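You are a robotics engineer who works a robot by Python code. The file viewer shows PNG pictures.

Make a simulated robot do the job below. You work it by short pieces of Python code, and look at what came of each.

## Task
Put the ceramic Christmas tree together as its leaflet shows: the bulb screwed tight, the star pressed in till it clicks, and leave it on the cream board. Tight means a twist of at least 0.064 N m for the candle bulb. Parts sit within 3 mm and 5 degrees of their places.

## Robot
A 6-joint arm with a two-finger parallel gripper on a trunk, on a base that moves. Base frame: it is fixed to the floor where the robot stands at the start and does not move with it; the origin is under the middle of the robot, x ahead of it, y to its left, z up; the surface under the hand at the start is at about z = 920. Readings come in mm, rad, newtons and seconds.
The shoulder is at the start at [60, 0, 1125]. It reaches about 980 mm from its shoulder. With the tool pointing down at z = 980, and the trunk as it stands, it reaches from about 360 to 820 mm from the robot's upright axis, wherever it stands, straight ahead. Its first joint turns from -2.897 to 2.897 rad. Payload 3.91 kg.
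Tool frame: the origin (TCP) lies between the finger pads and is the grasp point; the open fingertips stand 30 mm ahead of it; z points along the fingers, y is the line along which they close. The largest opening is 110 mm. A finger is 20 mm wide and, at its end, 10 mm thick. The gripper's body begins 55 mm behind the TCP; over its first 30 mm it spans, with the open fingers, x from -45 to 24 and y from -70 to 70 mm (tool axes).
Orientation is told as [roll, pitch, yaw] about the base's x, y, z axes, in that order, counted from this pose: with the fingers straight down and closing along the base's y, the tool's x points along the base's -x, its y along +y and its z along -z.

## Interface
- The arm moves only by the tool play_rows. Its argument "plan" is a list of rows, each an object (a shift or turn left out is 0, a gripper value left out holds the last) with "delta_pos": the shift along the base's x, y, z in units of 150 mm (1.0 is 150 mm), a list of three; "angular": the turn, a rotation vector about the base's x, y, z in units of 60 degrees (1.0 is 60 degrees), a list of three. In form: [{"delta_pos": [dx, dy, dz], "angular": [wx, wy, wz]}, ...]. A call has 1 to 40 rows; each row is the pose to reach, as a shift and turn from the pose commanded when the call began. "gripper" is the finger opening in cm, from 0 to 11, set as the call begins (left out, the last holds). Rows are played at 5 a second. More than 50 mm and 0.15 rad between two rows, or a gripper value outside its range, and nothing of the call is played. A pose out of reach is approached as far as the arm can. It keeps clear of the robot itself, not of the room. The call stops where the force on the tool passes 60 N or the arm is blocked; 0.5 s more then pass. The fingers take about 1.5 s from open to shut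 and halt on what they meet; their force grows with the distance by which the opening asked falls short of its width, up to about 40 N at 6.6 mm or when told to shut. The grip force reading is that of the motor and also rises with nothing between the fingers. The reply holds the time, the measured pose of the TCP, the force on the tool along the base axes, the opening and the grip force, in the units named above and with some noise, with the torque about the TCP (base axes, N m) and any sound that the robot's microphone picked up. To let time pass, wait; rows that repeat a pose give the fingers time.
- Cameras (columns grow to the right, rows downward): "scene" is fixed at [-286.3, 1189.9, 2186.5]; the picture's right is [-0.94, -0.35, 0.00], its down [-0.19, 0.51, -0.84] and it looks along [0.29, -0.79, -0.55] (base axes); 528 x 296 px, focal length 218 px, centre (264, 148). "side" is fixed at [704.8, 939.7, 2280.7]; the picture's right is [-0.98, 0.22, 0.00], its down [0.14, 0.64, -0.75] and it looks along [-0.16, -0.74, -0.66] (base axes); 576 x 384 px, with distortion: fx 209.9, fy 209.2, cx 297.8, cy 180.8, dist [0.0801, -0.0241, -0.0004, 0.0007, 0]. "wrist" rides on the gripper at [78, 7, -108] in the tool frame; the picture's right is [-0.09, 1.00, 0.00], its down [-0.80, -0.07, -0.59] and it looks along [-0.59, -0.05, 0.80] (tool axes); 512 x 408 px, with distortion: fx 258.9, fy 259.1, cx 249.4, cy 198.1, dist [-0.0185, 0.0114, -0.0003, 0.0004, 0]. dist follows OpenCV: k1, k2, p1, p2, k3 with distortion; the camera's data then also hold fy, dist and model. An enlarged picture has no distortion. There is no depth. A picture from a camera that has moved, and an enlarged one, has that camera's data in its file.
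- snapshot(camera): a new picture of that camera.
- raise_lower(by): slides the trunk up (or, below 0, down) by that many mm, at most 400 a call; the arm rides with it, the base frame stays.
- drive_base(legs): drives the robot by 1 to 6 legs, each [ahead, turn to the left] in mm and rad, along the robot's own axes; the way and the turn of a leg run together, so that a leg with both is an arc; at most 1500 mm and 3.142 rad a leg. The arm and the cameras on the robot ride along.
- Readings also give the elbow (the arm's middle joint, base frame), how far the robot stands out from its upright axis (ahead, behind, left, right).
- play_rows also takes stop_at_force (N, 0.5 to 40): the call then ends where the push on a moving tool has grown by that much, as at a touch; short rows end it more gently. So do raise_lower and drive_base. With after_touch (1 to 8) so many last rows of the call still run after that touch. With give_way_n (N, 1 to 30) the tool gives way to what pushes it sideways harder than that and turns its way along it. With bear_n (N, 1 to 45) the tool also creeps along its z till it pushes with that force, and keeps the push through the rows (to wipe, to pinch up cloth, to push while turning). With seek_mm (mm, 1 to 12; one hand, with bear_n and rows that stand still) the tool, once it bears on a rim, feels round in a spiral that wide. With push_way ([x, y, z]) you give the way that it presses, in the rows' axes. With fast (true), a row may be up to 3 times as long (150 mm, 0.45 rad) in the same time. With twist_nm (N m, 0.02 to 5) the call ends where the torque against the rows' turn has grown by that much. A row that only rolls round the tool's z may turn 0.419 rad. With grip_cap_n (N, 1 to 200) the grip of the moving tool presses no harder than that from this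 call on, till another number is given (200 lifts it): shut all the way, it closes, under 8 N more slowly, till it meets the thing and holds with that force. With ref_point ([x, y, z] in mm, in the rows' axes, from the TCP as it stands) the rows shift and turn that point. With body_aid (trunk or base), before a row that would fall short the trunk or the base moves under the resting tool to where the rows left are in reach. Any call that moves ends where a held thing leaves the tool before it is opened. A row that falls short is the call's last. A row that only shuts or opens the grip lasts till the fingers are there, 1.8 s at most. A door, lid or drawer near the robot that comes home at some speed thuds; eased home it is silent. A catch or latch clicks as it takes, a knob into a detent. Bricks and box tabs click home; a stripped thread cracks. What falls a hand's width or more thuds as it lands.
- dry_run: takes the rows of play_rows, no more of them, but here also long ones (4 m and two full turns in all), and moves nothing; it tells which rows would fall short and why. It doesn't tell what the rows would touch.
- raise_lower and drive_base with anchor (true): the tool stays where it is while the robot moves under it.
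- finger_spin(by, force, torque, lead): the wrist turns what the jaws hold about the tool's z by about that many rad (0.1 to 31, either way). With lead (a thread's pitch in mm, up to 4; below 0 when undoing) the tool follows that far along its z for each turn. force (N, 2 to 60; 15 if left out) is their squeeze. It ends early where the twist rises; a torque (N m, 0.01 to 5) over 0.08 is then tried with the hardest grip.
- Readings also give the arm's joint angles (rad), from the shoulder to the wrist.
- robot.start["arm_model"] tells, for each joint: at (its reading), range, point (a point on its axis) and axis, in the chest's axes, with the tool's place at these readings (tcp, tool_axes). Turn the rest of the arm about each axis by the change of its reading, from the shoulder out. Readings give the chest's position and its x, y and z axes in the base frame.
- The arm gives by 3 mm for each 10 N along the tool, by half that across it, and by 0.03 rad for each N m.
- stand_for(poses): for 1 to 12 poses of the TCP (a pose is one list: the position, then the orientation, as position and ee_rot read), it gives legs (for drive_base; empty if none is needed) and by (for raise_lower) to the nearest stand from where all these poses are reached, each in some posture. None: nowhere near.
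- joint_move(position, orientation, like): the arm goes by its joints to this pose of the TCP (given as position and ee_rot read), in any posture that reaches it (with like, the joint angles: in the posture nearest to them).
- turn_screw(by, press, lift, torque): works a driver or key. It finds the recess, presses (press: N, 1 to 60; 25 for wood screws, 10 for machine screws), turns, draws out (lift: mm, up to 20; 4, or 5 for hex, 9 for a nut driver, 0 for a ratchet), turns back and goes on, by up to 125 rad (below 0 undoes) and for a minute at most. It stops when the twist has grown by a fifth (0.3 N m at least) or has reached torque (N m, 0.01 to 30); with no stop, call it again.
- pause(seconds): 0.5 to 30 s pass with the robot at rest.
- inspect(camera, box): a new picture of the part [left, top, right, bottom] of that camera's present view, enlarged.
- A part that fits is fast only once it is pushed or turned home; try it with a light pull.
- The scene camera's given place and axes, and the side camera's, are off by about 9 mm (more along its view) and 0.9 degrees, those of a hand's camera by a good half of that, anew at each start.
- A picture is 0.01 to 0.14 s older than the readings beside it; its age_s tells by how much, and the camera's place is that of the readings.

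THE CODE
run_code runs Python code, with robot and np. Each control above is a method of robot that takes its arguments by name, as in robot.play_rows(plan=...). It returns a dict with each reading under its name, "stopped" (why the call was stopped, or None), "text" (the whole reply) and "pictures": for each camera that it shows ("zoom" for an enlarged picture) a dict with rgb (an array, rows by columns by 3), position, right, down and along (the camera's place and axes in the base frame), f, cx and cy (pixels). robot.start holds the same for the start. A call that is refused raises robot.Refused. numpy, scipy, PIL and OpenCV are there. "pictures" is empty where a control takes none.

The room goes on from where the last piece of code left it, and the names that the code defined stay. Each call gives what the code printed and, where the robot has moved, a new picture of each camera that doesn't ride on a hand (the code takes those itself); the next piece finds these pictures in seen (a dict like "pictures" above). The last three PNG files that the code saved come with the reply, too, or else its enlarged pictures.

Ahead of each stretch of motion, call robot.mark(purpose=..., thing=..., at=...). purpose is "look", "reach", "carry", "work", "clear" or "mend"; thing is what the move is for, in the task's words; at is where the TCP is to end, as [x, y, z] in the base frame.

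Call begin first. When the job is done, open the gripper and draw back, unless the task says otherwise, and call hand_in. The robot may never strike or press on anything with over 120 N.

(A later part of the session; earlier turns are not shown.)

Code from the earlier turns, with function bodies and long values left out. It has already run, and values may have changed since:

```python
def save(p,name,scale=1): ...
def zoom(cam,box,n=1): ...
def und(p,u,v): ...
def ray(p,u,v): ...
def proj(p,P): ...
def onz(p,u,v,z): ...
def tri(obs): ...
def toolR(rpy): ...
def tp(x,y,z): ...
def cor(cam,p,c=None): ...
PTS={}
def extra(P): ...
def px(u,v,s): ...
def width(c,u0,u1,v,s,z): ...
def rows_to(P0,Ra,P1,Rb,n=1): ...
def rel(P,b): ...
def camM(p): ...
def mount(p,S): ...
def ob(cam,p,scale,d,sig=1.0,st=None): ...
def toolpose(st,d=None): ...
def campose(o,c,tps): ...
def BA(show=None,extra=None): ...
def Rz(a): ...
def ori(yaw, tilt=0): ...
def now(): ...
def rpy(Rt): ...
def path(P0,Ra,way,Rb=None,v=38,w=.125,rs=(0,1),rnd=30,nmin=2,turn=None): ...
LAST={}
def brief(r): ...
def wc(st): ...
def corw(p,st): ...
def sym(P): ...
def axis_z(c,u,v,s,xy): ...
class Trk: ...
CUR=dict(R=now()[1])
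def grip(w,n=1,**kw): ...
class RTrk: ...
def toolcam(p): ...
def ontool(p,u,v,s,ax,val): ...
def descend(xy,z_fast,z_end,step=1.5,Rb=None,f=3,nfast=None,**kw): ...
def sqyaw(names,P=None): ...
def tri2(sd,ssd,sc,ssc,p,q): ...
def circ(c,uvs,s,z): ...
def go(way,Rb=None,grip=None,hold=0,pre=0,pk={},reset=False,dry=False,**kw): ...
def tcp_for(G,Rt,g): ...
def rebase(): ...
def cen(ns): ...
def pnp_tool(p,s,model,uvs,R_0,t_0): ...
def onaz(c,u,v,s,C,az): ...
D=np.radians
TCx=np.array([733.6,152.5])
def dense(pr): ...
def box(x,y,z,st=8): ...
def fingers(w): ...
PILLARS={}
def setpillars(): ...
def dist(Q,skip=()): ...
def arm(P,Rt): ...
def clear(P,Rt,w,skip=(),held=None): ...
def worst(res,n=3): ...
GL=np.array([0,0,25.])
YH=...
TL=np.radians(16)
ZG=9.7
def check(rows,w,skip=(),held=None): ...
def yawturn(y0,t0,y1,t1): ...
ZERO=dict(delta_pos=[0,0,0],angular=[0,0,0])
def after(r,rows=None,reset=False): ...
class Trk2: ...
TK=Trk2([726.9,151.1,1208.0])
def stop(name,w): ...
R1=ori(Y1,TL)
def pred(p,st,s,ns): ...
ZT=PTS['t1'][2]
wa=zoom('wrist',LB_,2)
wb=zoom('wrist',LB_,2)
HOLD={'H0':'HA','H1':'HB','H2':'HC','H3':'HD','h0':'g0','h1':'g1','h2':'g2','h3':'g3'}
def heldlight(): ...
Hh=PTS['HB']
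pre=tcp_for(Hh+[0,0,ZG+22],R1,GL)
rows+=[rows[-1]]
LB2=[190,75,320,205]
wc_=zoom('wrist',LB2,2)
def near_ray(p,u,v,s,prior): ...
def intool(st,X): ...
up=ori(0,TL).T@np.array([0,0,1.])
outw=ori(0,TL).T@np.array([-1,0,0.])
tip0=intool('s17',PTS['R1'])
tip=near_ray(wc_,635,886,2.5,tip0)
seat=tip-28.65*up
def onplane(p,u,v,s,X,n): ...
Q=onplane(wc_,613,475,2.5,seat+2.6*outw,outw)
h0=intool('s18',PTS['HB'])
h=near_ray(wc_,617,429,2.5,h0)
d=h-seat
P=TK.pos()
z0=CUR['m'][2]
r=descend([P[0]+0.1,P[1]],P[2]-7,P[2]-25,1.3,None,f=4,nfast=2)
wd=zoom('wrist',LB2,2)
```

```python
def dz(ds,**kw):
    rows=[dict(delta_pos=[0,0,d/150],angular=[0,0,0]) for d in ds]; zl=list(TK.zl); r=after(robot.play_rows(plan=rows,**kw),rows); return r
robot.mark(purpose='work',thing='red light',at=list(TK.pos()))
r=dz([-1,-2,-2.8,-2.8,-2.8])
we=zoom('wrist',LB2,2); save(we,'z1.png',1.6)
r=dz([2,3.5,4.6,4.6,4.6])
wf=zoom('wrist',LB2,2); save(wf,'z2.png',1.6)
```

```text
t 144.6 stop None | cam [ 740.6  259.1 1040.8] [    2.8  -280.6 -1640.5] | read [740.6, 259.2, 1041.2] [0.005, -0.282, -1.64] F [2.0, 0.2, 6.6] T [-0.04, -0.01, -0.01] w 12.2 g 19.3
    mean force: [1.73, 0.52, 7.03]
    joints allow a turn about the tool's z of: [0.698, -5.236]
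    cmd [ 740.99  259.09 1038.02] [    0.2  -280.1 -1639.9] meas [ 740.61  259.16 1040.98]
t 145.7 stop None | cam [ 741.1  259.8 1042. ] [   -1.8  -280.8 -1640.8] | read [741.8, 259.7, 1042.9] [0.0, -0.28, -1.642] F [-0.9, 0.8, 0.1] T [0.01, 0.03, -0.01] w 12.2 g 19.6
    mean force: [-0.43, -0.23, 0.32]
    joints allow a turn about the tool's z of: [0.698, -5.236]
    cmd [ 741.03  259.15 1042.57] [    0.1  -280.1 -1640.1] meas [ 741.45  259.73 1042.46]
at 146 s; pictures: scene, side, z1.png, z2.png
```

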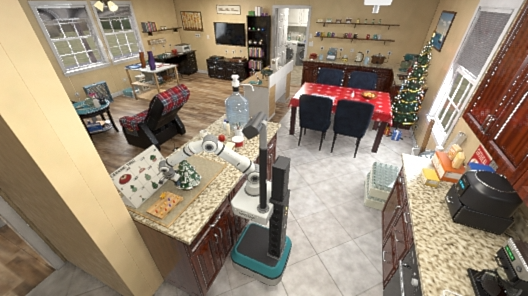

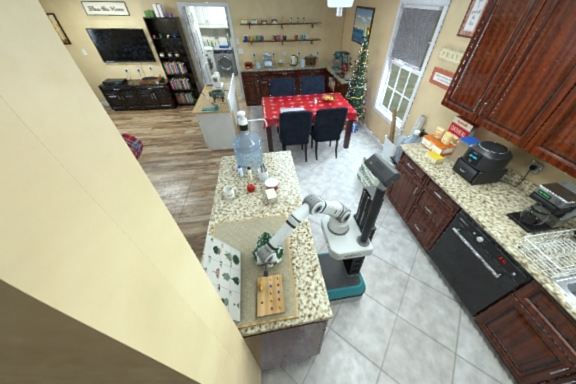

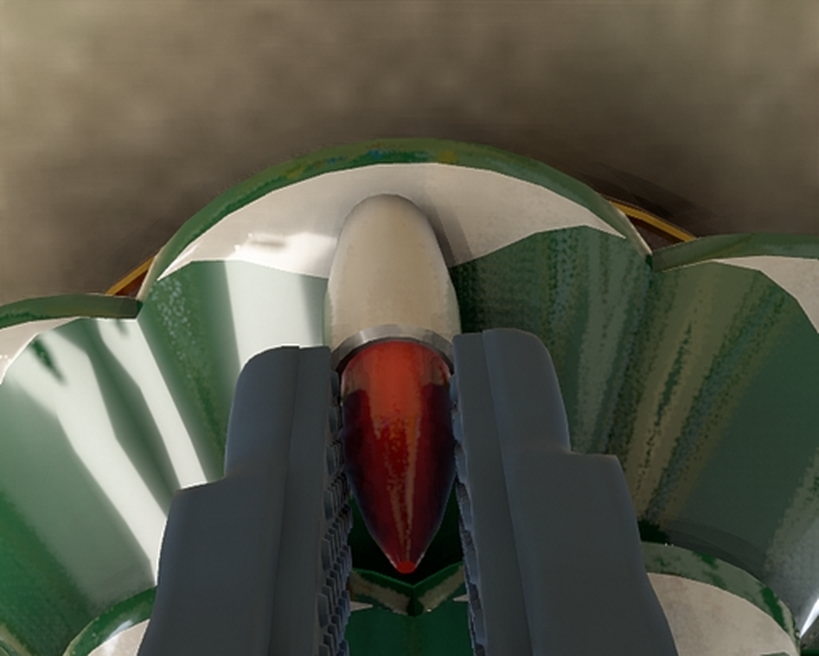

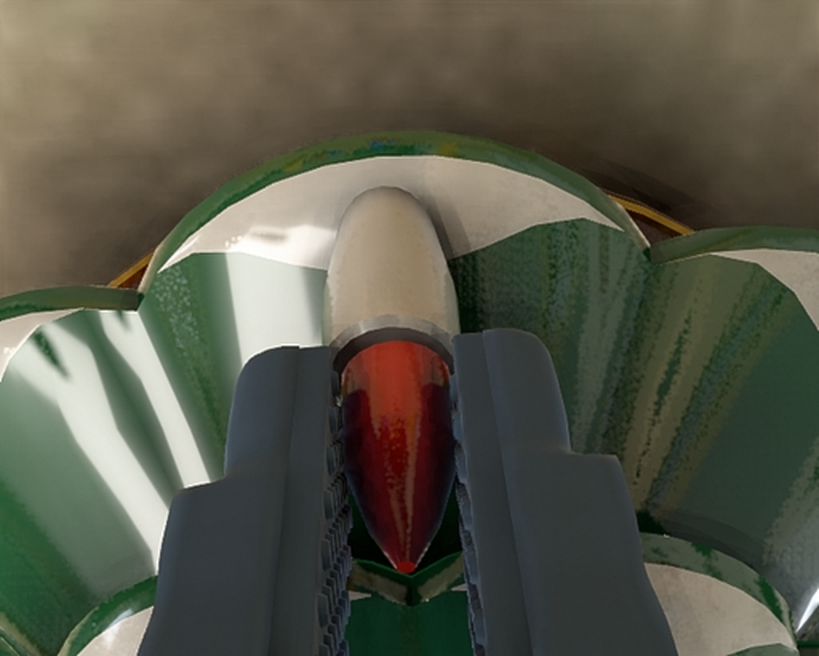

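```python
robot.mark(purpose='carry',thing='red light',at=list(TK.pos()-[0,0,2]))
r=dz([-1.2,-2.0])
STATE=dict(yaw=YH['H1'])
def pol(az,r,z): return np.array([TCx[0]+r*np.cos(az),TCx[1]+r*np.sin(az),z])
def fetch_rows(n,yaw,via=(),rs=(.12,.85),v=36,back=(16,34)):
    Rn=ori(yaw,TL); G=tcp_for([*PTS[n][:2],ZT+ZG],Rn,GL); P=TK.pos(); y0=STATE['yaw']; o=-np.array([np.cos(y0),np.sin(y0),0])
    way=[P+o*back[0]+[0,0,back[1]]]+[np.array(p,float) for p in via]+[G+[0,0,55],G+[0,0,14]]
    rows=[ZERO]*2+path(P,CUR['R'],way+[G],turn=yawturn(y0,TL,yaw,TL),rs=rs,rnd=30,v=v)
    # ease the last 20 mm
    last=np.array(rows[-1]['delta_pos']); k=[i for i,q in enumerate(rows) if np.linalg.norm(np.array(q['delta_pos'])-last)*150>13][-1]
    rows=rows[:k+1]+[dict(delta_pos=list(last+[0,0,d/150]),angular=rows[-1]['angular']) for d in (8,2.5,0)]
    check(rows,23,[n,STATE.get('h')]); return rows,G
def fetch(n,yaw,thing,rows,G):
    robot.mark(purpose='reach',thing=thing,at=[float(x) for x in G])
    r=after(robot.play_rows(plan=rows,gripper=2.3),rows); STATE['yaw']=yaw
    if r['stopped']: return False
    r=grip(0,grip_cap_n=20); stop('g'+n,r['width']); STATE['tip0']=intool('g'+n,PTS[n]); STATE['wg']=zoom('wrist',LB2,1); PILLARS.pop(n,None)
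    return 11<r['width']<13.5
def carry_rows(h,via=(),rs=(.12,.85),v=34,over=25):
    Rn=ori(YH[h],TL); pre=tcp_for(PTS[HOLD[h]]+[0,0,ZG+19],Rn,GL); P=TK.pos(); o=-np.array([np.cos(YH[h]),np.sin(YH[h]),0])
    way=[P+[0,0,75]]+[np.array(p,float) for p in via]+[pre+o*14+[0,0,over],pre]
    rows=path(P,CUR['R'],way,turn=yawturn(STATE['yaw'],TL,YH[h],TL),rs=rs,rnd=38,v=v); rows+=[rows[-1]]
    return rows,pre,check(rows,13,[h],heldlight())
def carry(h,thing,rows,pre):
    robot.mark(purpose='carry',thing=thing,at=[float(x) for x in pre])
    r=after(robot.play_rows(plan=rows),rows); STATE.update(yaw=YH[h],h=h); stop('p'+h,r['width'])
    STATE['w']=zoom('wrist',LB2,2); save(STATE['w'],'z1.png',2); pred(STATE['w'],'p'+h,2,[HOLD[h]]); print('tip pred',(proj(toolcam(STATE['w']),STATE['tip0'])+.5)*2-.5)
STATE['h']='H1'
rows,G=fetch_rows('R2',-1.1)
if fetch('R2',-1.1,'red light',rows,G):
    rows,pre,m=carry_rows('H2',via=[pol(D(140),150,1085)])
    if m>4: carry('H2','red light',rows,pre)
```

```text
t 146.3 stop None | cam [ 741.9  259.4 1040.7] [   -2.   -281.2 -1642.2] | read [742.1, 259.7, 1041.0] [0.0, -0.28, -1.642] F [-0.8, 0.1, 0.7] T [0.0, 0.01, -0.04] w 12.2 g 19.3
    joints allow a turn about the tool's z of: [0.698, -5.236]
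    cmd [ 741.11  259.21 1040.63] [    0.1  -280.9 -1640.6] meas [ 742.01  259.57 1040.83]
rows 11 L 637 [('fing-tree', 4, 0), ('fing-B2', 12, 10), ('fing-B1', 13, 9), ('fing-A1', 16, 8), ('body-tree', 23, 0), ('fing-A2', 25, 8)]
t 149.2 stop None | cam [696.8 377.5 984.5] [   -3.9  -272.6 -1101.7] | read [696.4, 377.4, 985.1] [-0.003, -0.276, -1.106] F [-0.2, -0.4, -0.2] T [0.0, 0.02, -0.03] w 23.0 g 0.1
    joints allow a turn about the tool's z of: [1.047, -4.887]
    cmd [697.32 376.66 985.7 ] [   -0.7  -278.4 -1100.4] meas [696.61 377.44 984.79]
t 150.6 stop None | cam [697.3 377.4 985.5] [   -5.7  -273.5 -1093.6] | read [696.7, 377.7, 984.7] [-0.005, -0.274, -1.096] F [0.4, 0.0, 0.8] T [-0.03, -0.02, 0.02] w 12.4 g 19.5
    mean force: [-0.04, -0.11, 0.75]
    joints allow a turn about the tool's z of: [1.047, -4.887]
    cmd [697.26 376.77 985.6 ] [   -1.4  -277.9 -1099.9] meas [696.98 377.53 985.09]
rows 14 L 620 [('fing-tree', 6, 12), ('fing-B2', 12, 0), ('held-tree', 13, 12), ('fing-B1', 16, 0), ('fing-A1', 16, 0), ('body-tree', 28, 12)]
t 153.9 stop None | cam [ 628.   159.6 1059.3] [   1.  -277.   -74.3] | read [628.2, 159.9, 1059.0] [0.001, -0.277, -0.076] F [0.1, -0.3, 0.7] T [0.0, -0.01, 0.01] w 12.4 g 19.0
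    joints allow a turn about the tool's z of: [2.443, -3.491]
    cmd [ 627.24  159.74 1058.21] [   0.1 -278.9  -69.8] meas [ 628.1   159.74 1059.15]
{'HC': [486.0, 337.0]}
tip pred [507.43 722.92]
at 154 s; pictures: scene, side, z1.png
```

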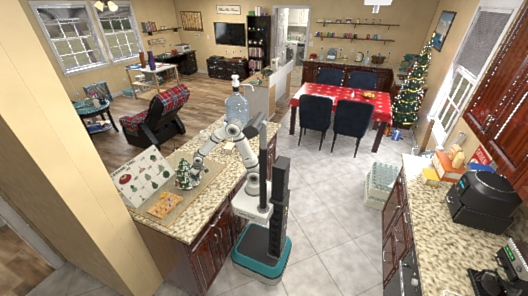

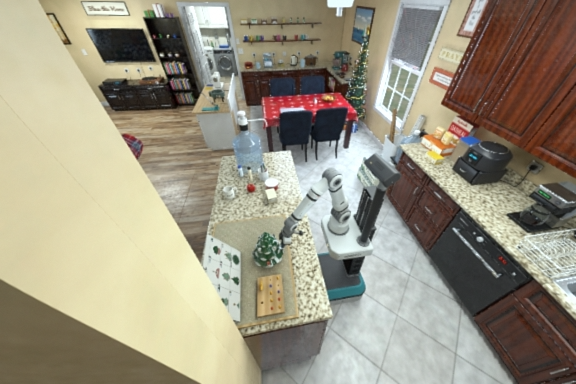

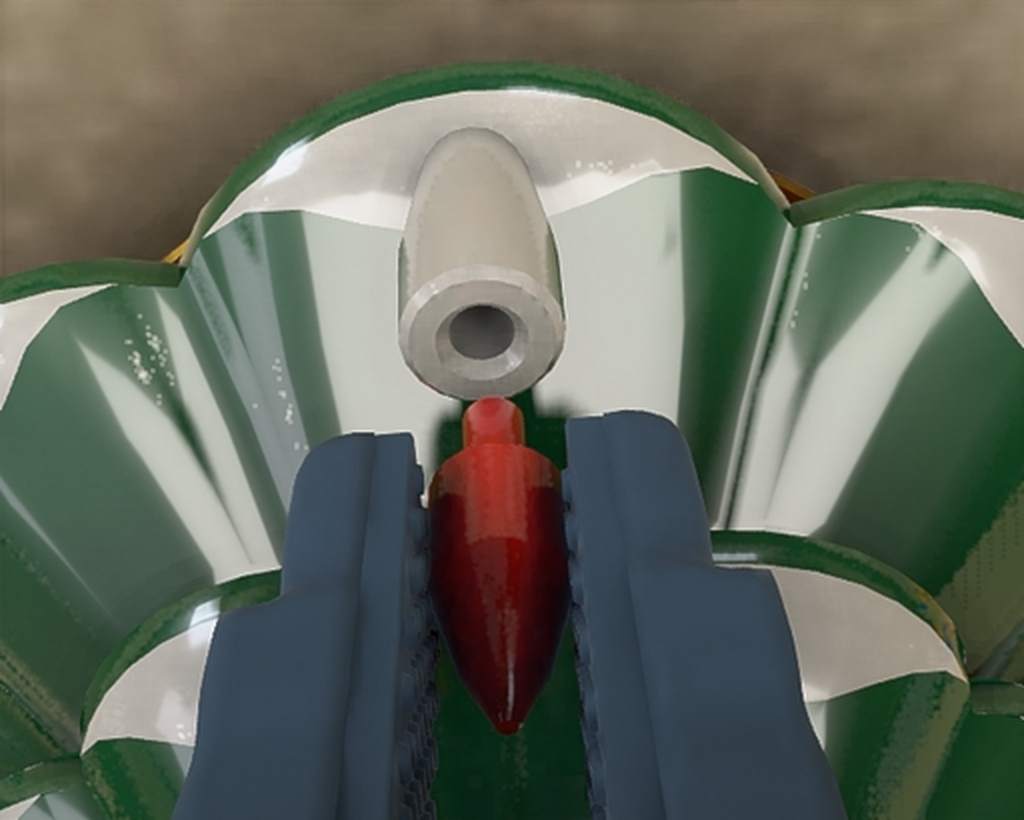

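```python
def solve(hole,tipuv,base,peg,s=2):
    p=STATE['w']; h=STATE['h']; st='p'+h; P,Rt=toolpose(st)
    tip=near_ray(p,*tipuv,s,STATE['tip0']); seat=tip-28.65*up
    Q=onplane(p,*base,s,seat,up); b=(Q-seat)@outw-5.95
    Q2=onplane(p,*peg,s,seat-10.55*up,up); g=(Q2-seat)@outw-2.6
    pegend=seat-10.55*up+g*outw; pegend[1]=Q2[1]-0.1
    h0=intool(st,PTS[HOLD[h]]); hh=near_ray(p,*hole,s,h0); d=hh-pegend
    print('tip-prior',tip-STATE['tip0'],'base off',round(b,2),'peg off',round(g,2),'hole-prior',hh-h0,'| out %.2f side %.2f seat gap %.2f'%(d@outw,d[1],(seat-hh)@up))
    off=(Rt@d)[:2]+0.3*(CUR['m']-TK.pos())[:2]; print('shift',off); return off,(seat-hh)@up
def insert(off,gap,thing):
    P=TK.pos(); z0=CUR['m'][2]
    robot.mark(purpose='carry',thing=thing,at=[float(P[0]+off[0]),float(P[1]+off[1]),float(z0-gap)])
    r=descend(P[:2]+off,P[2]-max(2,gap-13.5),P[2]-gap-5,1.4,None,f=4,nfast=3)
    print('went',z0-CUR['m'][2],'of',gap); wd=zoom('wrist',LB2,2); save(wd,'z1.png',1.6); return r
off,gap=solve((482,341),(508,727),(496,443),(492,397)); r=insert(off,gap,'red light')
sc=zoom('scene',[168,160,212,192],3); save(sc,'z2.png',1.8)
```

```text
tip-prior [-0.28  0.02 -0.2 ] base off -0.22 peg off -0.32 hole-prior [-0.34 -0.43 -0.15] | out 1.67 side -0.64 seat gap 20.37
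shift [-1.47 -0.51]
t 155.8 stop stopped in row 7: the force on the tool changed by as much as was asked; the commanded pose now lies on the row's line, as far along as the tool got | cam [ 626.7  159.1 1048.8] [   1.1 -277.8  -73.7] | read [626.8, 157.9, 1047.3] [0.001, -0.277, -0.076] F [-0.5, -0.5, 1.1] T [-0.04, 0.02, -0.02] w 12.4 g 19.1
    joints allow a turn about the tool's z of: [2.443, -3.491]
    stopped in row 7: the force on the tool changed by as much as was asked; the commanded pose now lies on the row's line, as far along as the tool got
    cmd [ 625.86  159.2  1048.04] [   0.2 -278.4  -70.6] meas [ 626.74  158.52 1048.04]
went 11.109237166191633 of 20.37143944263695
at 156 s; pictures: scene, side, z1.png, z2.png
```

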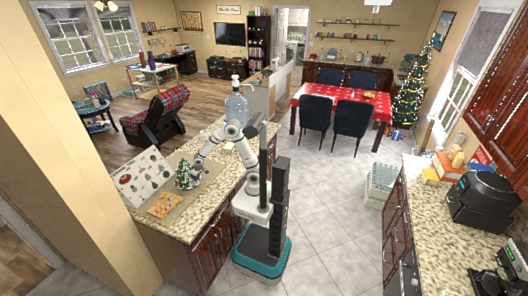

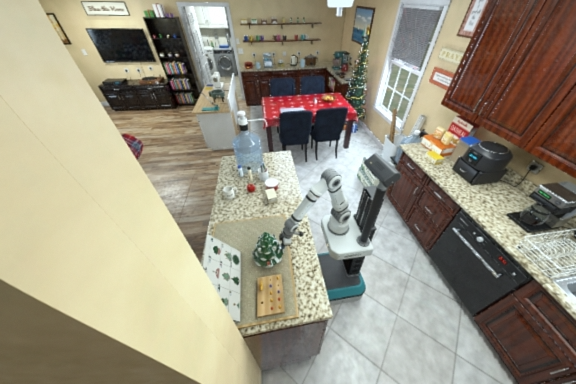

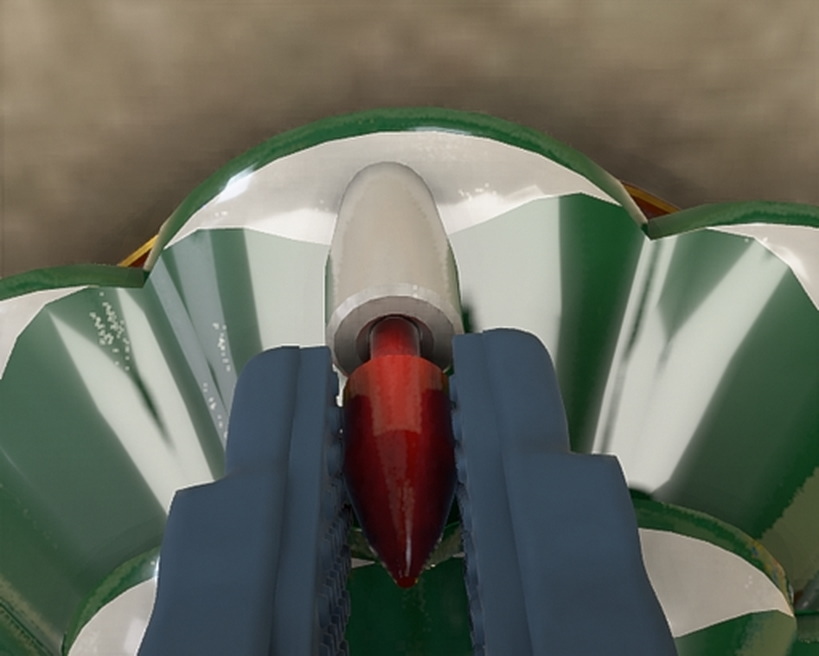

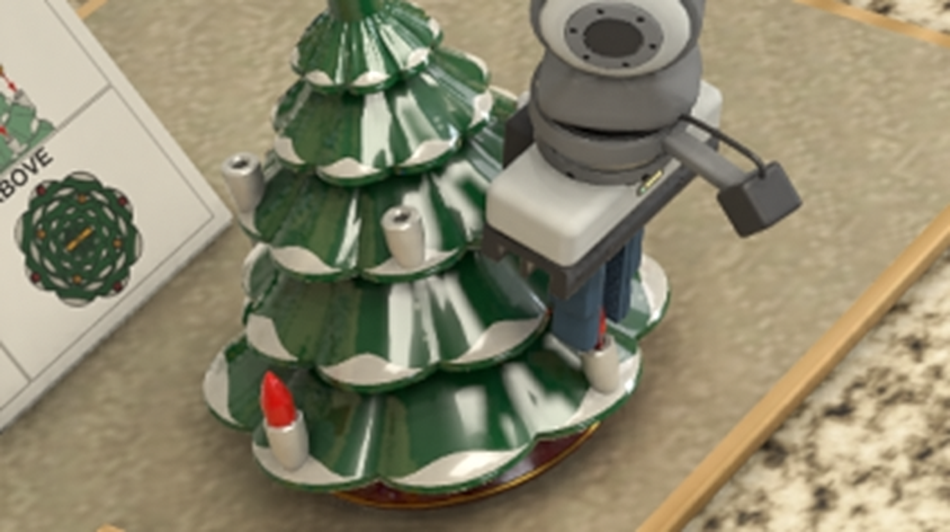

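```python
wd=zoom('wrist',[222,108,282,168],3); save(wd,'z1.png',2)
```

```text
at 156 s; pictures: z1.png
```

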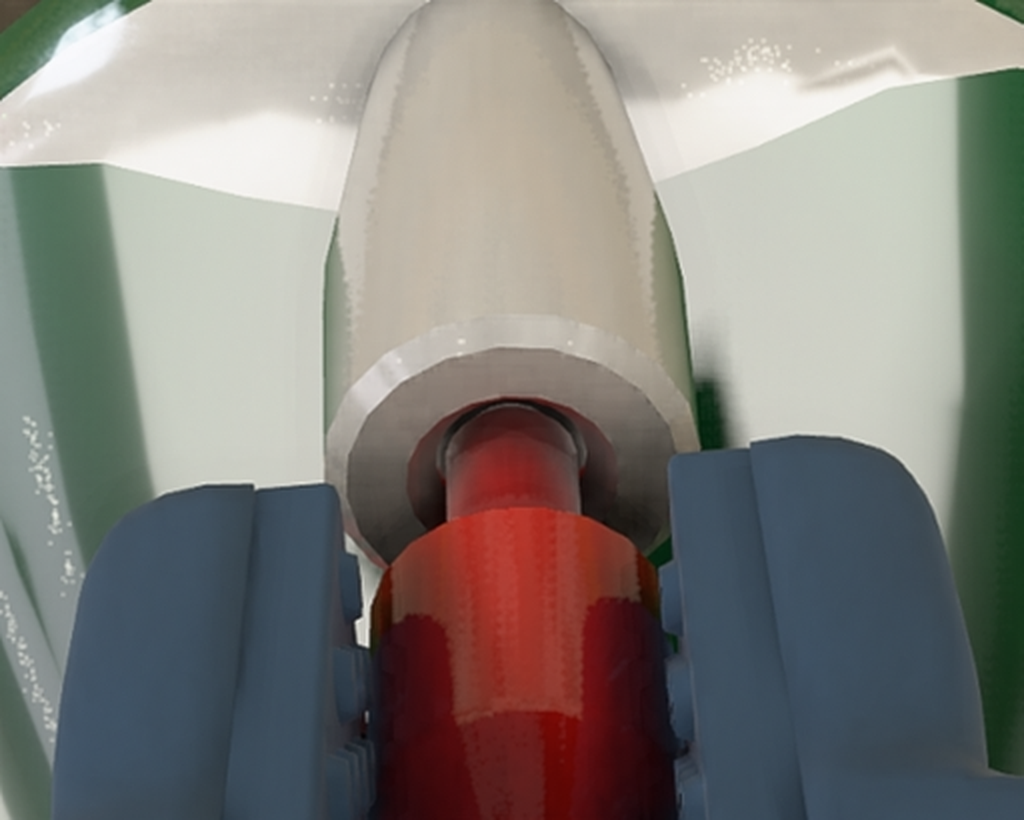

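```python
P=TK.pos(); z0=CUR['m'][2]
robot.mark(purpose='carry',thing='red light',at=[float(P[0]+.4),float(P[1]),float(z0-9)])
r=descend(P[:2]+[0.4,-0.1],P[2]-1.5,P[2]-14,1.3,None,f=5,nfast=2)
print('went',z0-CUR['m'][2]); wd=zoom('wrist',LB2,2); save(wd,'z1.png',1.6)
```

```text
t 158.7 stop stopped in row 12: the force on the tool changed by as much as was asked; the commanded pose now lies on the row's line, as far along as the tool got | cam [ 627.7  158.8 1038.6] [   3.1 -278.7  -66. ] | read [626.6, 158.8, 1039.0] [0.001, -0.276, -0.067] F [1.1, 0.9, 0.3] T [0.0, 0.03, -0.01] w 12.4 g 19.3
    joints allow a turn about the tool's z of: [2.443, -3.491]
    stopped in row 12: the force on the tool changed by as much as was asked; the commanded pose now lies on the row's line, as far along as the tool got
    cmd [ 626.25  159.1  1038.78] [   0.5 -278.   -70.3] meas [ 627.14  158.82 1038.78]
went 9.260931123963474
at 159 s; pictures: scene, side, z1.png
```

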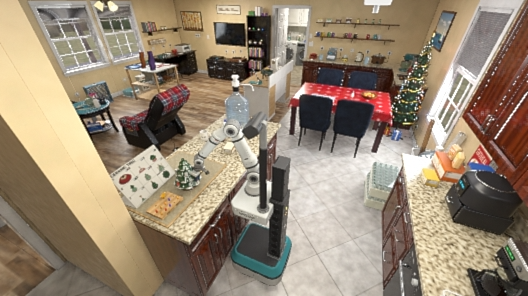

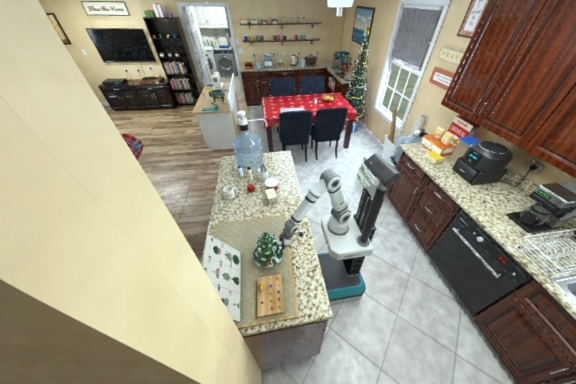

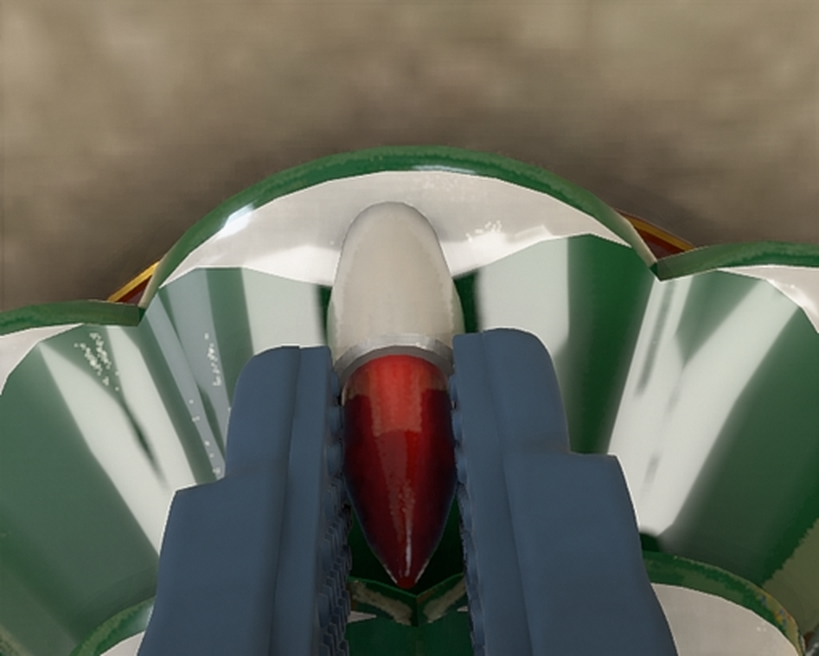

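```python
rows,G=fetch_rows('R3',1.25,via=[pol(D(135),185,1080)],rs=(.15,.85))
if fetch('R3',1.25,'red light',rows,G):
    rows,pre,m=carry_rows('H3',via=[pol(D(155),172,1105),pol(D(215),165,1105)],rs=(.3,.9))
    if m>4: carry('H3','red light',rows,pre)
sc=zoom('scene',[168,160,212,192],3); save(sc,'z2.png',1.8)
```

```text
rows 19 L 610 [('fing-tree', 5, 0), ('fing-A3', 10, 17), ('fing-B2', 16, 18), ('fing-A4', 21, 16), ('body-tree', 22, 0), ('fing-A2', 22, 18)]
t 163.2 stop None | cam [703.6 443.4 985.7] [   2.3 -282.6 1247.4] | read [703.1, 443.8, 986.2] [0.006, -0.283, 1.248] F [-0.4, -0.3, 0.3] T [-0.02, -0.02, 0.01] w 23.6 g 0.1
    joints allow a turn about the tool's z of: [3.84, -2.094]
    cmd [704.14 444.24 985.94] [  -0.1 -279.3 1249.5] meas [703.33 443.62 985.94]
t 164.7 stop None | cam [703.6 443.5 985.4] [   2.8 -281.9 1247.5] | read [703.1, 443.9, 985.9] [0.006, -0.283, 1.248] F [-0.5, -0.7, -0.1] T [0.0, -0.01, 0.01] w 12.1 g 19.2
    mean force: [-0.09, -0.02, 0.03]
    joints allow a turn about the tool's z of: [3.84, -2.094]
    cmd [704.04 444.17 985.84] [   0.5 -279.5 1249.2] meas [703.34 443.7  985.65]
rows 22 L 610 [('fing-tree', 7, 20), ('held-tree', 14, 20), ('fing-A3', 15, 0), ('fing-B2', 16, 0), ('fing-A4', 21, 0), ('body-h1', 25, 8)]
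t 169.4 stop None | cam [ 725.2   45.  1055.9] [   1.1 -280.4 1504.6] | read [727.3, 45.2, 1056.3] [0.003, -0.281, 1.503] F [-0.6, -0.3, -0.3] T [-0.03, 0.0, 0.0] w 12.1 g 19.2
    joints allow a turn about the tool's z of: [4.712, -1.047]
    cmd [ 726.1    44.85 1057.52] [   0.3 -279.2 1502. ] meas [ 726.25   45.09 1056.08]
{'HD': [489.0, 353.0]}
tip pred [503.61 716.72]
at 169 s; pictures: scene, side, z1.png, z2.png
```

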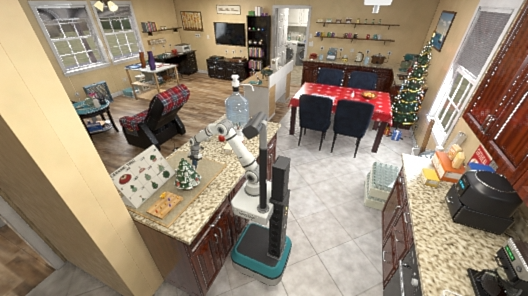

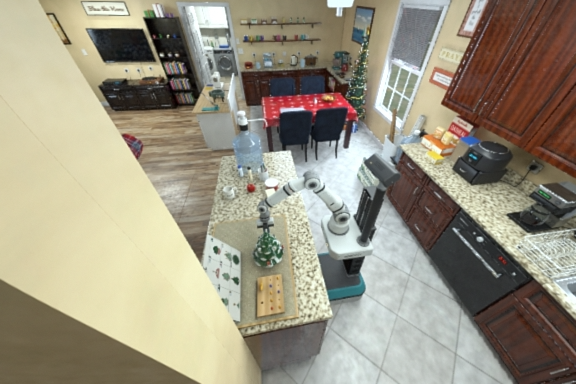

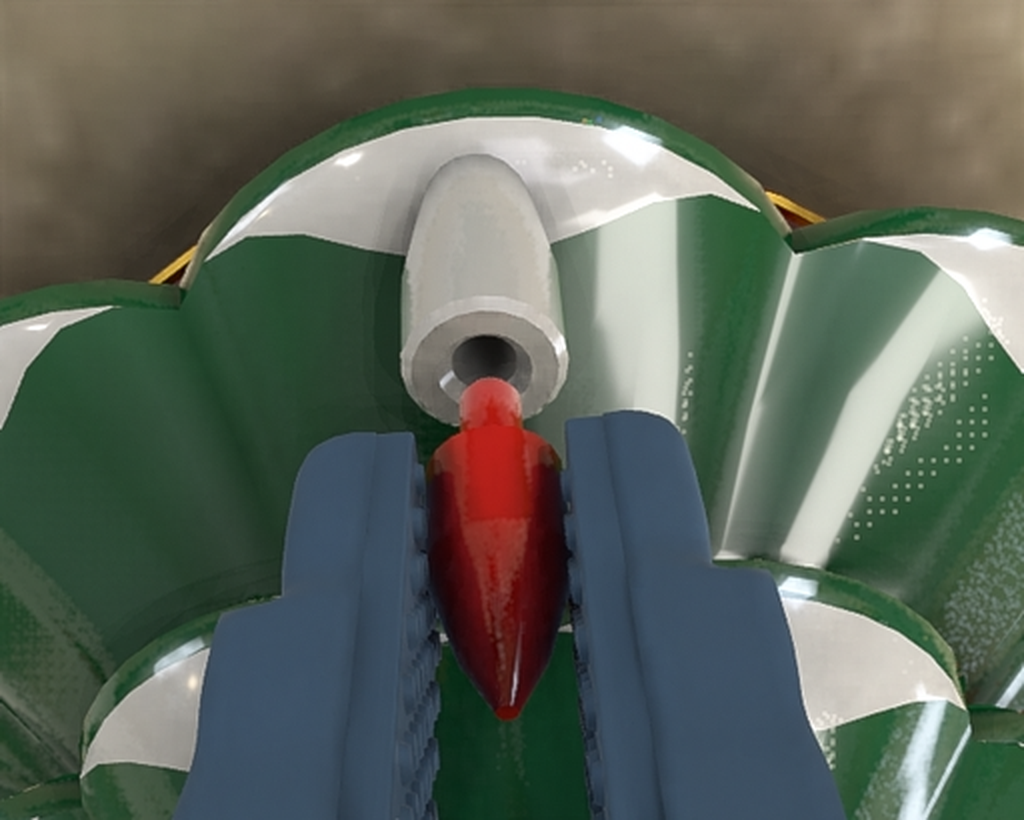

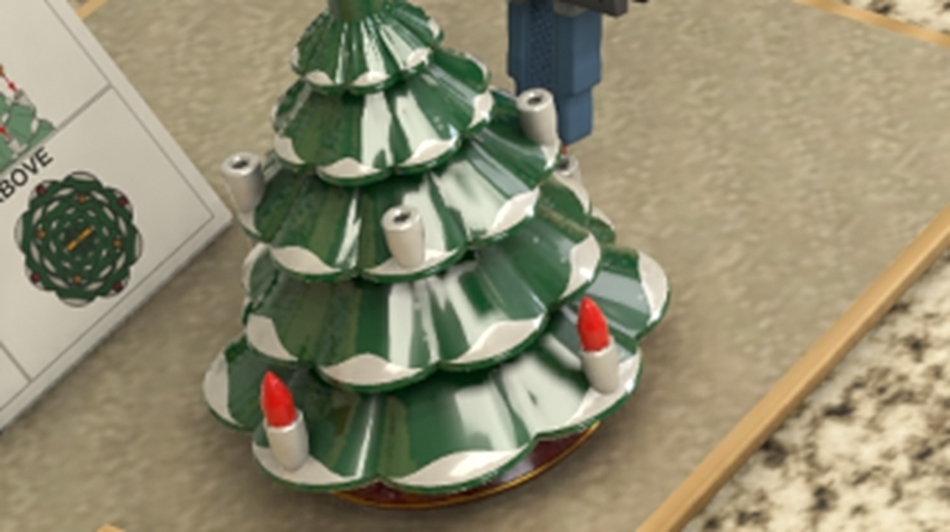

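```python
def outdir(): y=STATE['yaw']; return -np.array([np.cos(y),np.sin(y)])
def insert(off,gap,thing,f=5.5):
    P=TK.pos(); z0=CUR['m'][2]
    robot.mark(purpose='carry',thing=thing,at=[float(P[0]+off[0]),float(P[1]+off[1]),float(z0-gap)])
    r=descend(P[:2]+off,P[2]-max(2,gap-13.5),P[2]-gap-6,1.3,None,f=f,nfast=3)
    print('went',z0-CUR['m'][2],'of',gap); wd=zoom('wrist',LB2,2); save(wd,'z1.png',1.6); return r
off,gap=solve((485,372),(508,712),(494,425),(490,377)); off=off-0.3*outdir(); r=insert(off,gap,'red light')
```

```text
tip-prior [0.29 0.39 0.22] base off 0.31 peg off 0.56 hole-prior [-1.66 -0.55 -0.72] | out -1.48 side -0.52 seat gap 16.39
shift [0.66 1.51]
t 173.6 stop stopped in row 18: the force on the tool changed by as much as was asked; the commanded pose now lies on the row's line, as far along as the tool got | cam [ 727.3   45.  1039.7] [   0.5 -281.3 1503.4] | read [727.2, 46.4, 1040.0] [0.003, -0.282, 1.503] F [-1.0, 0.4, 1.1] T [0.02, 0.01, 0.02] w 12.1 g 19.3
    joints allow a turn about the tool's z of: [4.712, -1.047]
    stopped in row 18: the force on the tool changed by as much as was asked; the commanded pose now lies on the row's line, as far along as the tool got
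    cmd [ 726.81   46.54 1039.83] [   0.9 -279.8 1502.4] meas [ 727.25   45.72 1039.83]
went 16.24817253440574 of 16.39114978331942
at 174 s; pictures: scene, side, z1.png
```

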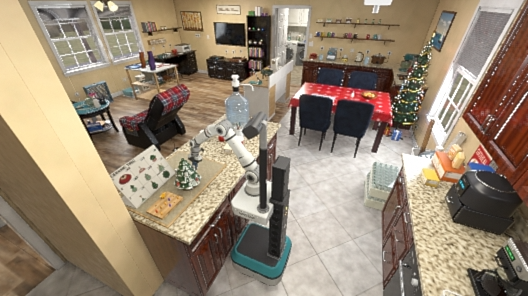

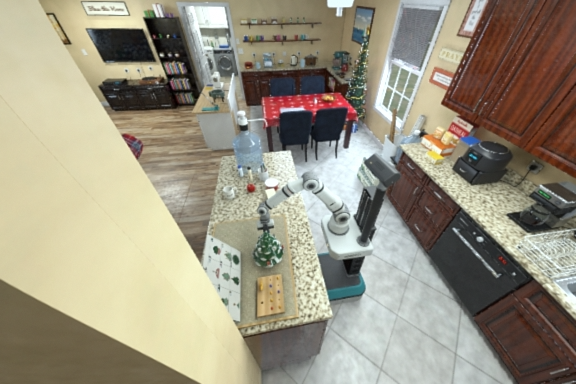

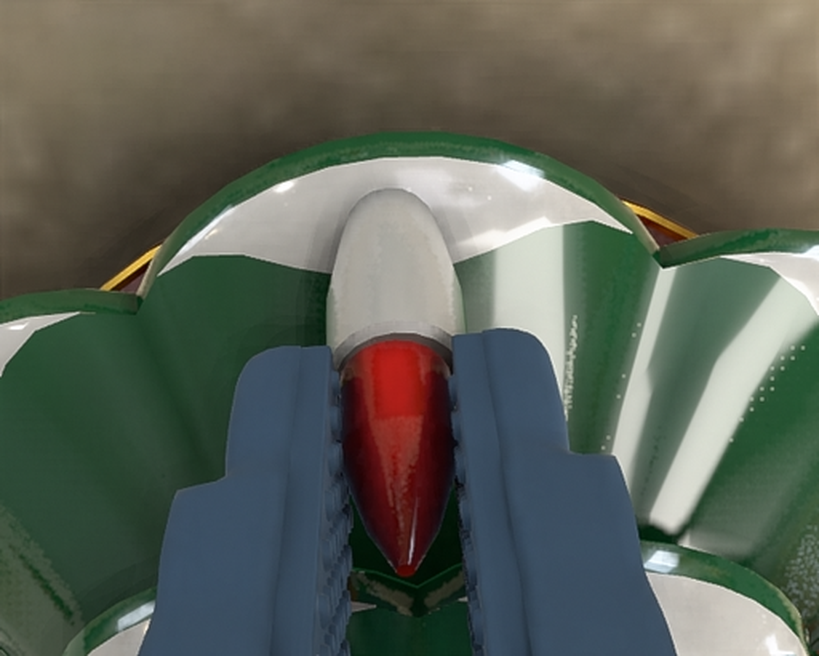

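```python
rows,G=fetch_rows('R4',1.8,via=[pol(D(215),168,1100),pol(D(155),175,1100)],rs=(.45,.9))
print(robot.dry_run(plan=rows)['text'])
if fetch('R4',1.8,'red light',rows,G):
    rows,pre,m=carry_rows('H0',via=[[835,330,1105]],rs=(.12,.75),over=30)
    t=robot.dry_run(plan=rows)['text']; print(t)
    if m>4 and t.startswith('every'): carry('H0','red light',rows,pre); print(LAST['r']['joint angles'])
sd=zoom('side',[240,222,300,270],3); save(sd,'z2.png',1.6)
```

```text
rows 25 L 697 [('fing-tree', 4, 0), ('body-h1', 9, 16), ('fing-A4', 10, 23), ('fing-A3', 15, 24), ('body-tree', 22, 0), ('body-h3', 28, 0)]
every row is in reach
t 179.1 stop None | cam [755.8 480.4 984.3] [  -3.9 -279.1 1800.1] | read [754.8, 480.3, 984.2] [-0.006, -0.277, 1.802] F [-0.8, 1.0, 1.3] T [0.0, 0.06, -0.01] w 23.1 g 0.4
    joints allow a turn about the tool's z of: [4.363, -1.571]
    cmd [755.62 480.63 985.08] [   0.1 -279.6 1799.3] meas [755.28 480.37 984.23]
t 180.6 stop None | cam [755.4 482.2 986.1] [  -3.6 -279.1 1801.5] | read [755.3, 480.3, 984.2] [-0.002, -0.277, 1.799] F [-1.0, 0.6, 0.6] T [-0.02, -0.02, 0.01] w 12.1 g 18.9
    mean force: [-0.28, 0.07, 0.72]
    joints allow a turn about the tool's z of: [4.363, -1.571]
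    cmd [755.69 480.61 985.11] [  -0.1 -279.6 1799.9] meas [755.33 481.26 985.17]
rows 18 L 755 [('fing-tree', 5, 16), ('held-tree', 13, 16), ('fing-A4', 14, 0), ('fing-A3', 16, 0), ('body-tree', 27, 16), ('body-h3', 27, 16)]
every row is in reach
t 184.7 stop None | cam [ 841.4  143.4 1057. ] [  -2.1 -279.8 2949. ] | read [839.4, 144.2, 1055.8] [-0.001, -0.28, 2.947] F [0.7, -0.5, 0.0] T [-0.05, 0.02, -0.01] w 12.1 g 19.3
    joints allow a turn about the tool's z of: [5.76, -0.175]
    cmd [ 840.51  143.71 1057.65] [  -0.1 -279.5 2950.3] meas [ 840.39  143.82 1056.41]
{'HA': [488.0, 354.0]}
tip pred [504.77 715.92]
[-0.176, 0.949, 0.0, 0.922, 0.087, 1.538, -2.845]
at 185 s; pictures: scene, side, z1.png, z2.png
```

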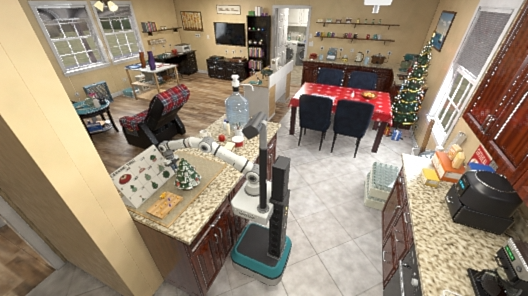

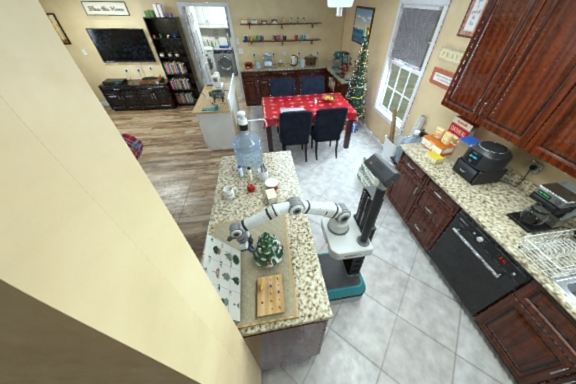

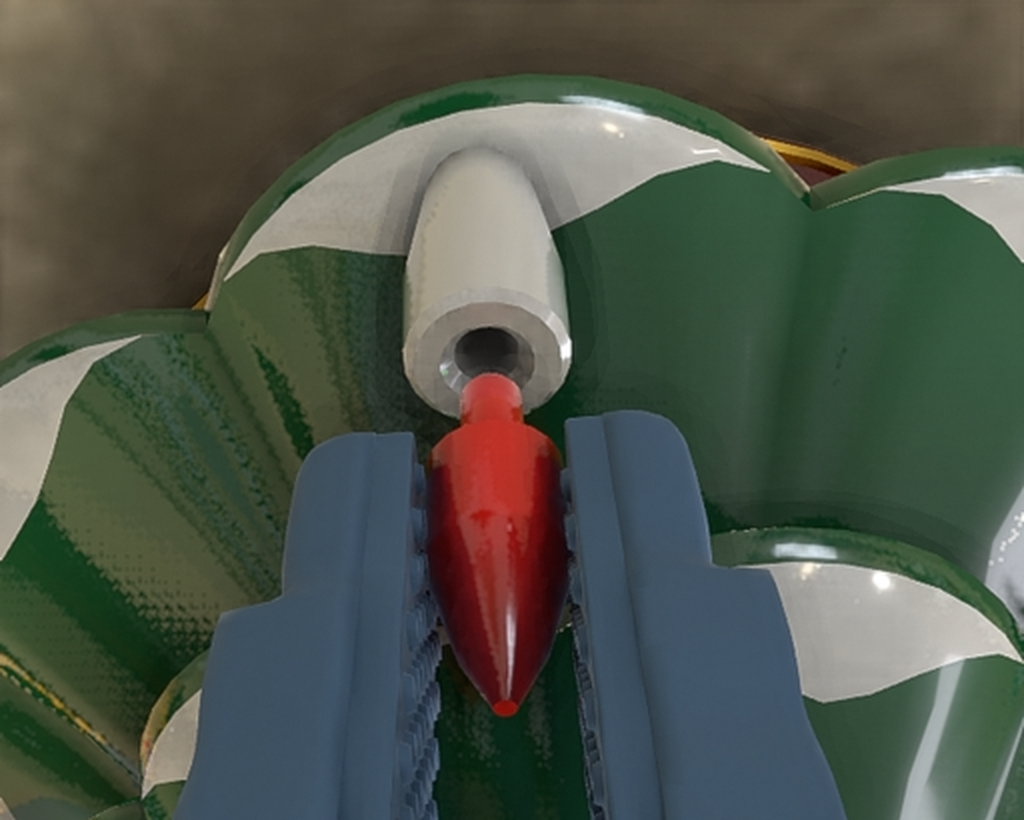

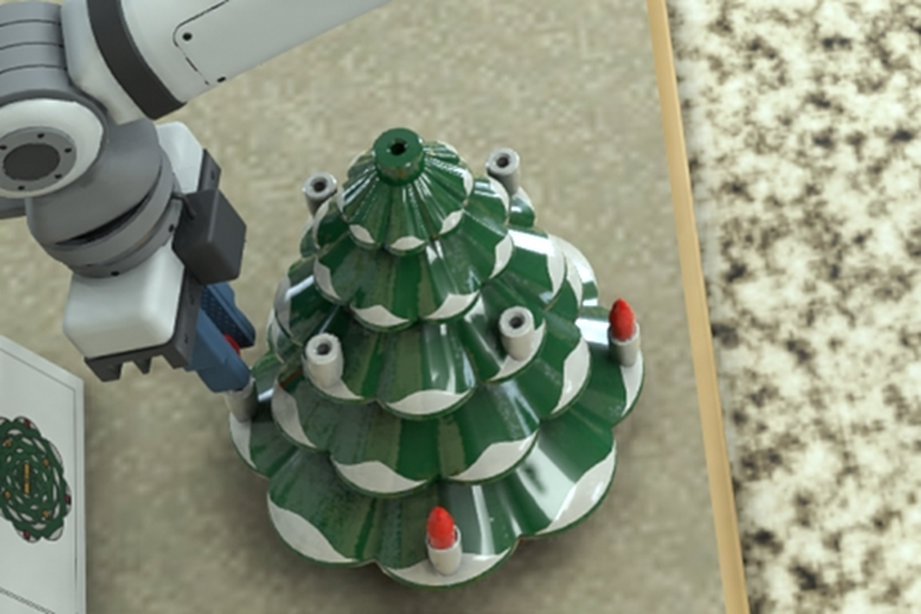

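```python
off,gap=solve((488,364),(505,708),(494,420),(491,373)); off=off-0.3*outdir(); r=insert(off,gap,'red light')
```

```text
tip-prior [0.54 0.07 0.37] base off 0.2 peg off 0.33 hole-prior [-0.93 -0.11 -0.39] | out -1.85 side -0.31 seat gap 17.47
shift [-1.8   0.69]
t 188.7 stop stopped in row 18: the force on the tool changed by as much as was asked; the commanded pose now lies on the row's line, as far along as the tool got | cam [ 838.1  143.9 1039.7] [  -3.7 -278.4 2947.4] | read [838.8, 143.8, 1037.3] [-0.001, -0.28, 2.947] F [-0.3, 0.6, 1.8] T [-0.01, 0.04, -0.01] w 12.1 g 19.5
    joints allow a turn about the tool's z of: [5.76, 0.0]
    stopped in row 18: the force on the tool changed by as much as was asked; the commanded pose now lies on the row's line, as far along as the tool got
    cmd [ 838.36  144.37 1037.77] [  -0.4 -279.8 2949.4] meas [ 838.43  143.87 1038.49]
went 17.916771903649078 of 17.472507312267865
at 189 s; pictures: scene, side, z1.png
```

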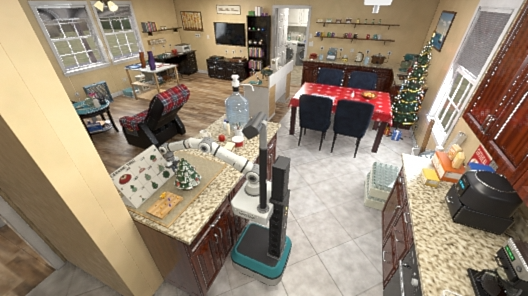

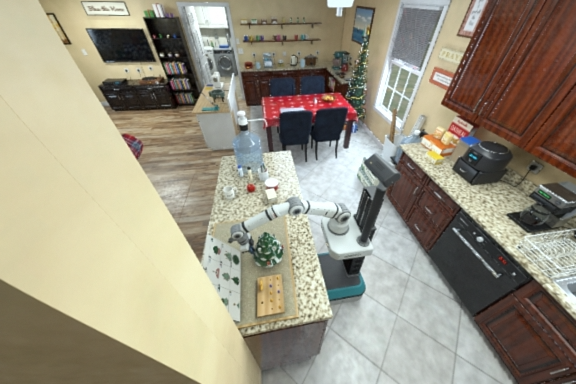

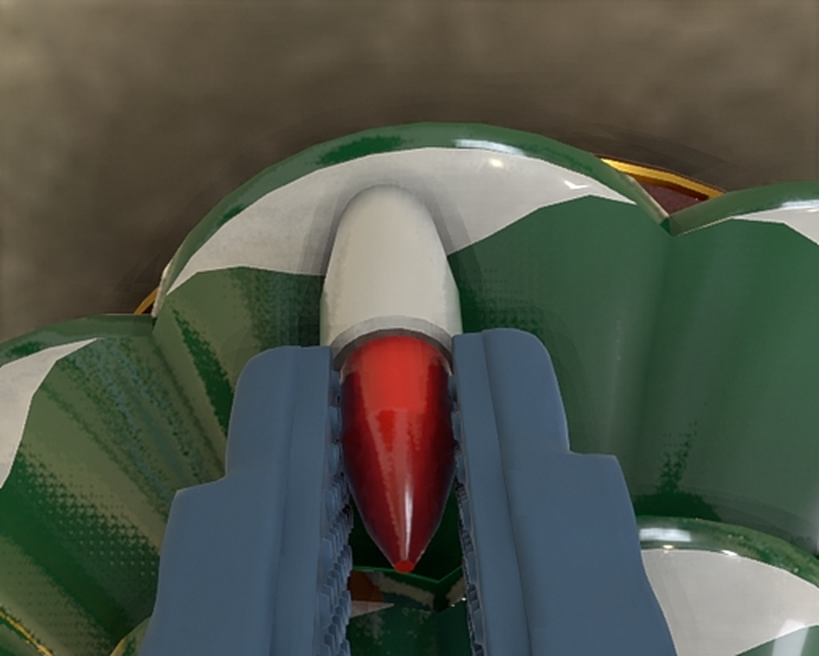

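```python
def fetch_rows(n,yaw,via=(),rs=(.12,.85),v=36,back=(16,34)):
    Rn=ori(yaw,TL); G=tcp_for([*PTS[n][:2],ZT+ZG+0.5],Rn,GL); P=TK.pos(); y0=STATE['yaw']; o=-np.array([np.cos(y0),np.sin(y0),0])
    way=[P+o*back[0]+[0,0,back[1]]]+[np.array(p,float) for p in via]+[G+[0,0,55],G+[0,0,14]]
    rows=[ZERO]*2+path(P,CUR['R'],way+[G],turn=yawturn(y0,TL,yaw,TL),rs=rs,rnd=30,v=v)
    last=np.array(rows[-1]['delta_pos']); k=[i for i,q in enumerate(rows) if np.linalg.norm(np.array(q['delta_pos'])-last)*150>13][-1]
    rows=rows[:k+1]+[dict(delta_pos=list(last+[0,0,d/150]),angular=rows[-1]['angular']) for d in (8,2.5,0)]
    m=check(rows,23,[n,STATE.get('h')]); t=robot.dry_run(plan=rows)['text']; print(t)
    return rows,G,(m>3.4 and t.startswith('every'))
def sim_carry(n,yaw,h,**kw):
    global TK
    keep=(TK,CUR['R'],STATE['yaw']); Rn=ori(yaw,TL); TK=Trk2(tcp_for([*PTS[n][:2],ZT+ZG],Rn,GL)); CUR['R']=Rn; STATE['yaw']=yaw; pl=PILLARS.pop(n)
    try: carry_rows(h,**kw)
    finally: TK,CUR['R'],STATE['yaw']=keep; PILLARS[n]=pl
rows,G,ok=fetch_rows('A3',1.95,via=[[840,300,1100]],rs=(.3,.9))
sim_carry('A3',1.95,'h3',via=[[785,290,1232],[800,140,1232]],over=28)
sim_carry('A4',1.3,'h2',via=[[650,260,1215],[640,130,1205]],over=28)
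sim_carry('A2',0.0,'h1',via=[[695,290,1170]],over=22)
sim_carry('A1',-1.7,'h0',via=[[760,290,1170]],over=22)
```

```text
rows 18 L 754 [('fing-tree', 2, 2), ('fing-A2', 13, 17), ('body-tree', 19, 0), ('fing-B2', 24, 17), ('fing-star2', 25, 11), ('body-h3', 26, 0)]
every row is in reach
rows 20 L 719 [('fing-tree', 9, 18), ('fing-A2', 13, 0), ('held-tree', 14, 18), ('fing-B2', 29, 0), ('held-A2', 32, 2), ('fing-A4', 39, 0)]
rows 20 L 638 [('fing-tree', 9, 18), ('held-tree', 14, 18), ('fing-A3', 26, 0), ('body-tree', 44, 18), ('held-h1', 45, 13), ('held-A3', 53, 2)]
rows 13 L 623 [('fing-tree', 8, 11), ('fing-B1', 10, 0), ('fing-A3', 11, 0), ('held-tree', 13, 11), ('fing-B2', 23, 0), ('held-B1', 31, 2)]
rows 13 L 722 [('fing-tree', 8, 11), ('held-tree', 13, 11), ('fing-B1', 26, 0), ('body-star2', 29, 0), ('body-star3', 40, 0), ('body-star1', 41, 0)]
at 189 s; pictures: scene, side
```

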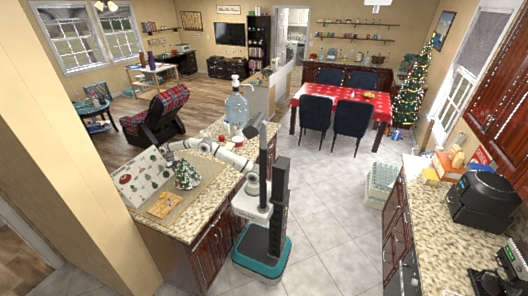

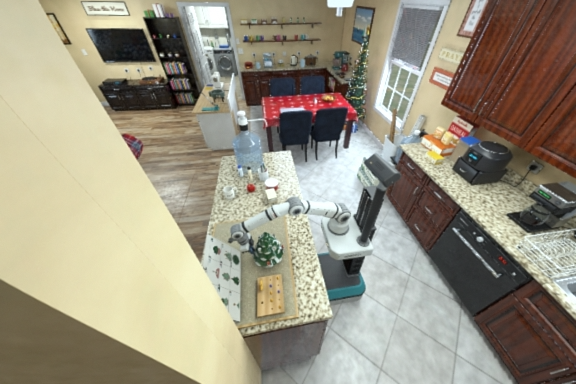

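```python
rows,G,ok=fetch_rows('A3',1.95,via=[[840,300,1100]],rs=(.3,.9),back=(20,34))
if fetch('A3',1.95,'amber light',rows,G):
    rows,pre,m=carry_rows('h3',via=[[785,290,1232],[800,140,1232]],over=28)
    t=robot.dry_run(plan=rows)['text']; print(t)
    if m>4 and t.startswith('every'): carry('h3','amber light',rows,pre)
sd=zoom('side',[240,222,300,270],3); save(sd,'z2.png',1.6)
```

```text
rows 18 L 755 [('fing-tree', 2, 0), ('fing-A2', 13, 17), ('body-tree', 19, 0), ('fing-B2', 24, 17), ('fing-star2', 25, 11), ('body-h3', 26, 0)]
every row is in reach
t 192.9 stop None | cam [754.5 439.7 986.6] [   4.9 -280.  1950.6] | read [752.7, 440.0, 985.6] [0.004, -0.279, 1.951] F [0.3, 0.1, -0.4] T [-0.03, 0.01, -0.01] w 23.4 g 0.1
    joints allow a turn about the tool's z of: [4.538, -1.396]
    cmd [753.82 440.37 986.27] [   0.2 -279.  1950.3] meas [753.59 439.85 986.1 ]
t 194.6 stop None | cam [754.4 440.2 985.5] [   0.6 -278.2 1951.6] | read [753.8, 439.8, 986.9] [-0.001, -0.279, 1.954] F [-0.3, 0.6, 1.4] T [0.0, 0.02, -0.03] w 11.9 g 19.2
    mean force: [-0.28, 0.03, 0.23]
    joints allow a turn about the tool's z of: [4.538, -1.396]
    cmd [753.75 440.32 986.25] [  -0.3 -278.8 1950.8] meas [754.09 440.   986.22]
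rows 20 L 719 [('fing-tree', 9, 18), ('fing-A2', 13, 0), ('held-tree', 14, 18), ('fing-B2', 29, 0), ('held-A2', 32, 2), ('fing-A4', 39, 0)]
every row is in reach
t 199.0 stop None | cam [ 781.7   98.5 1155. ] [  -0.7 -278.4 2289.2] | read [780.6, 97.5, 1155.4] [0.001, -0.278, 2.288] F [-0.1, -0.3, -0.1] T [0.0, -0.01, -0.02] w 11.9 g 19.1
    joints allow a turn about the tool's z of: [5.236, -0.698]
    cmd [ 781.49   96.65 1154.49] [  -0.2 -279.1 2287.2] meas [ 781.16   97.98 1155.18]
{'g3': [492.0, 336.0]}
tip pred [505.73 710.62]
at 199 s; pictures: scene, side, z1.png, z2.png
```

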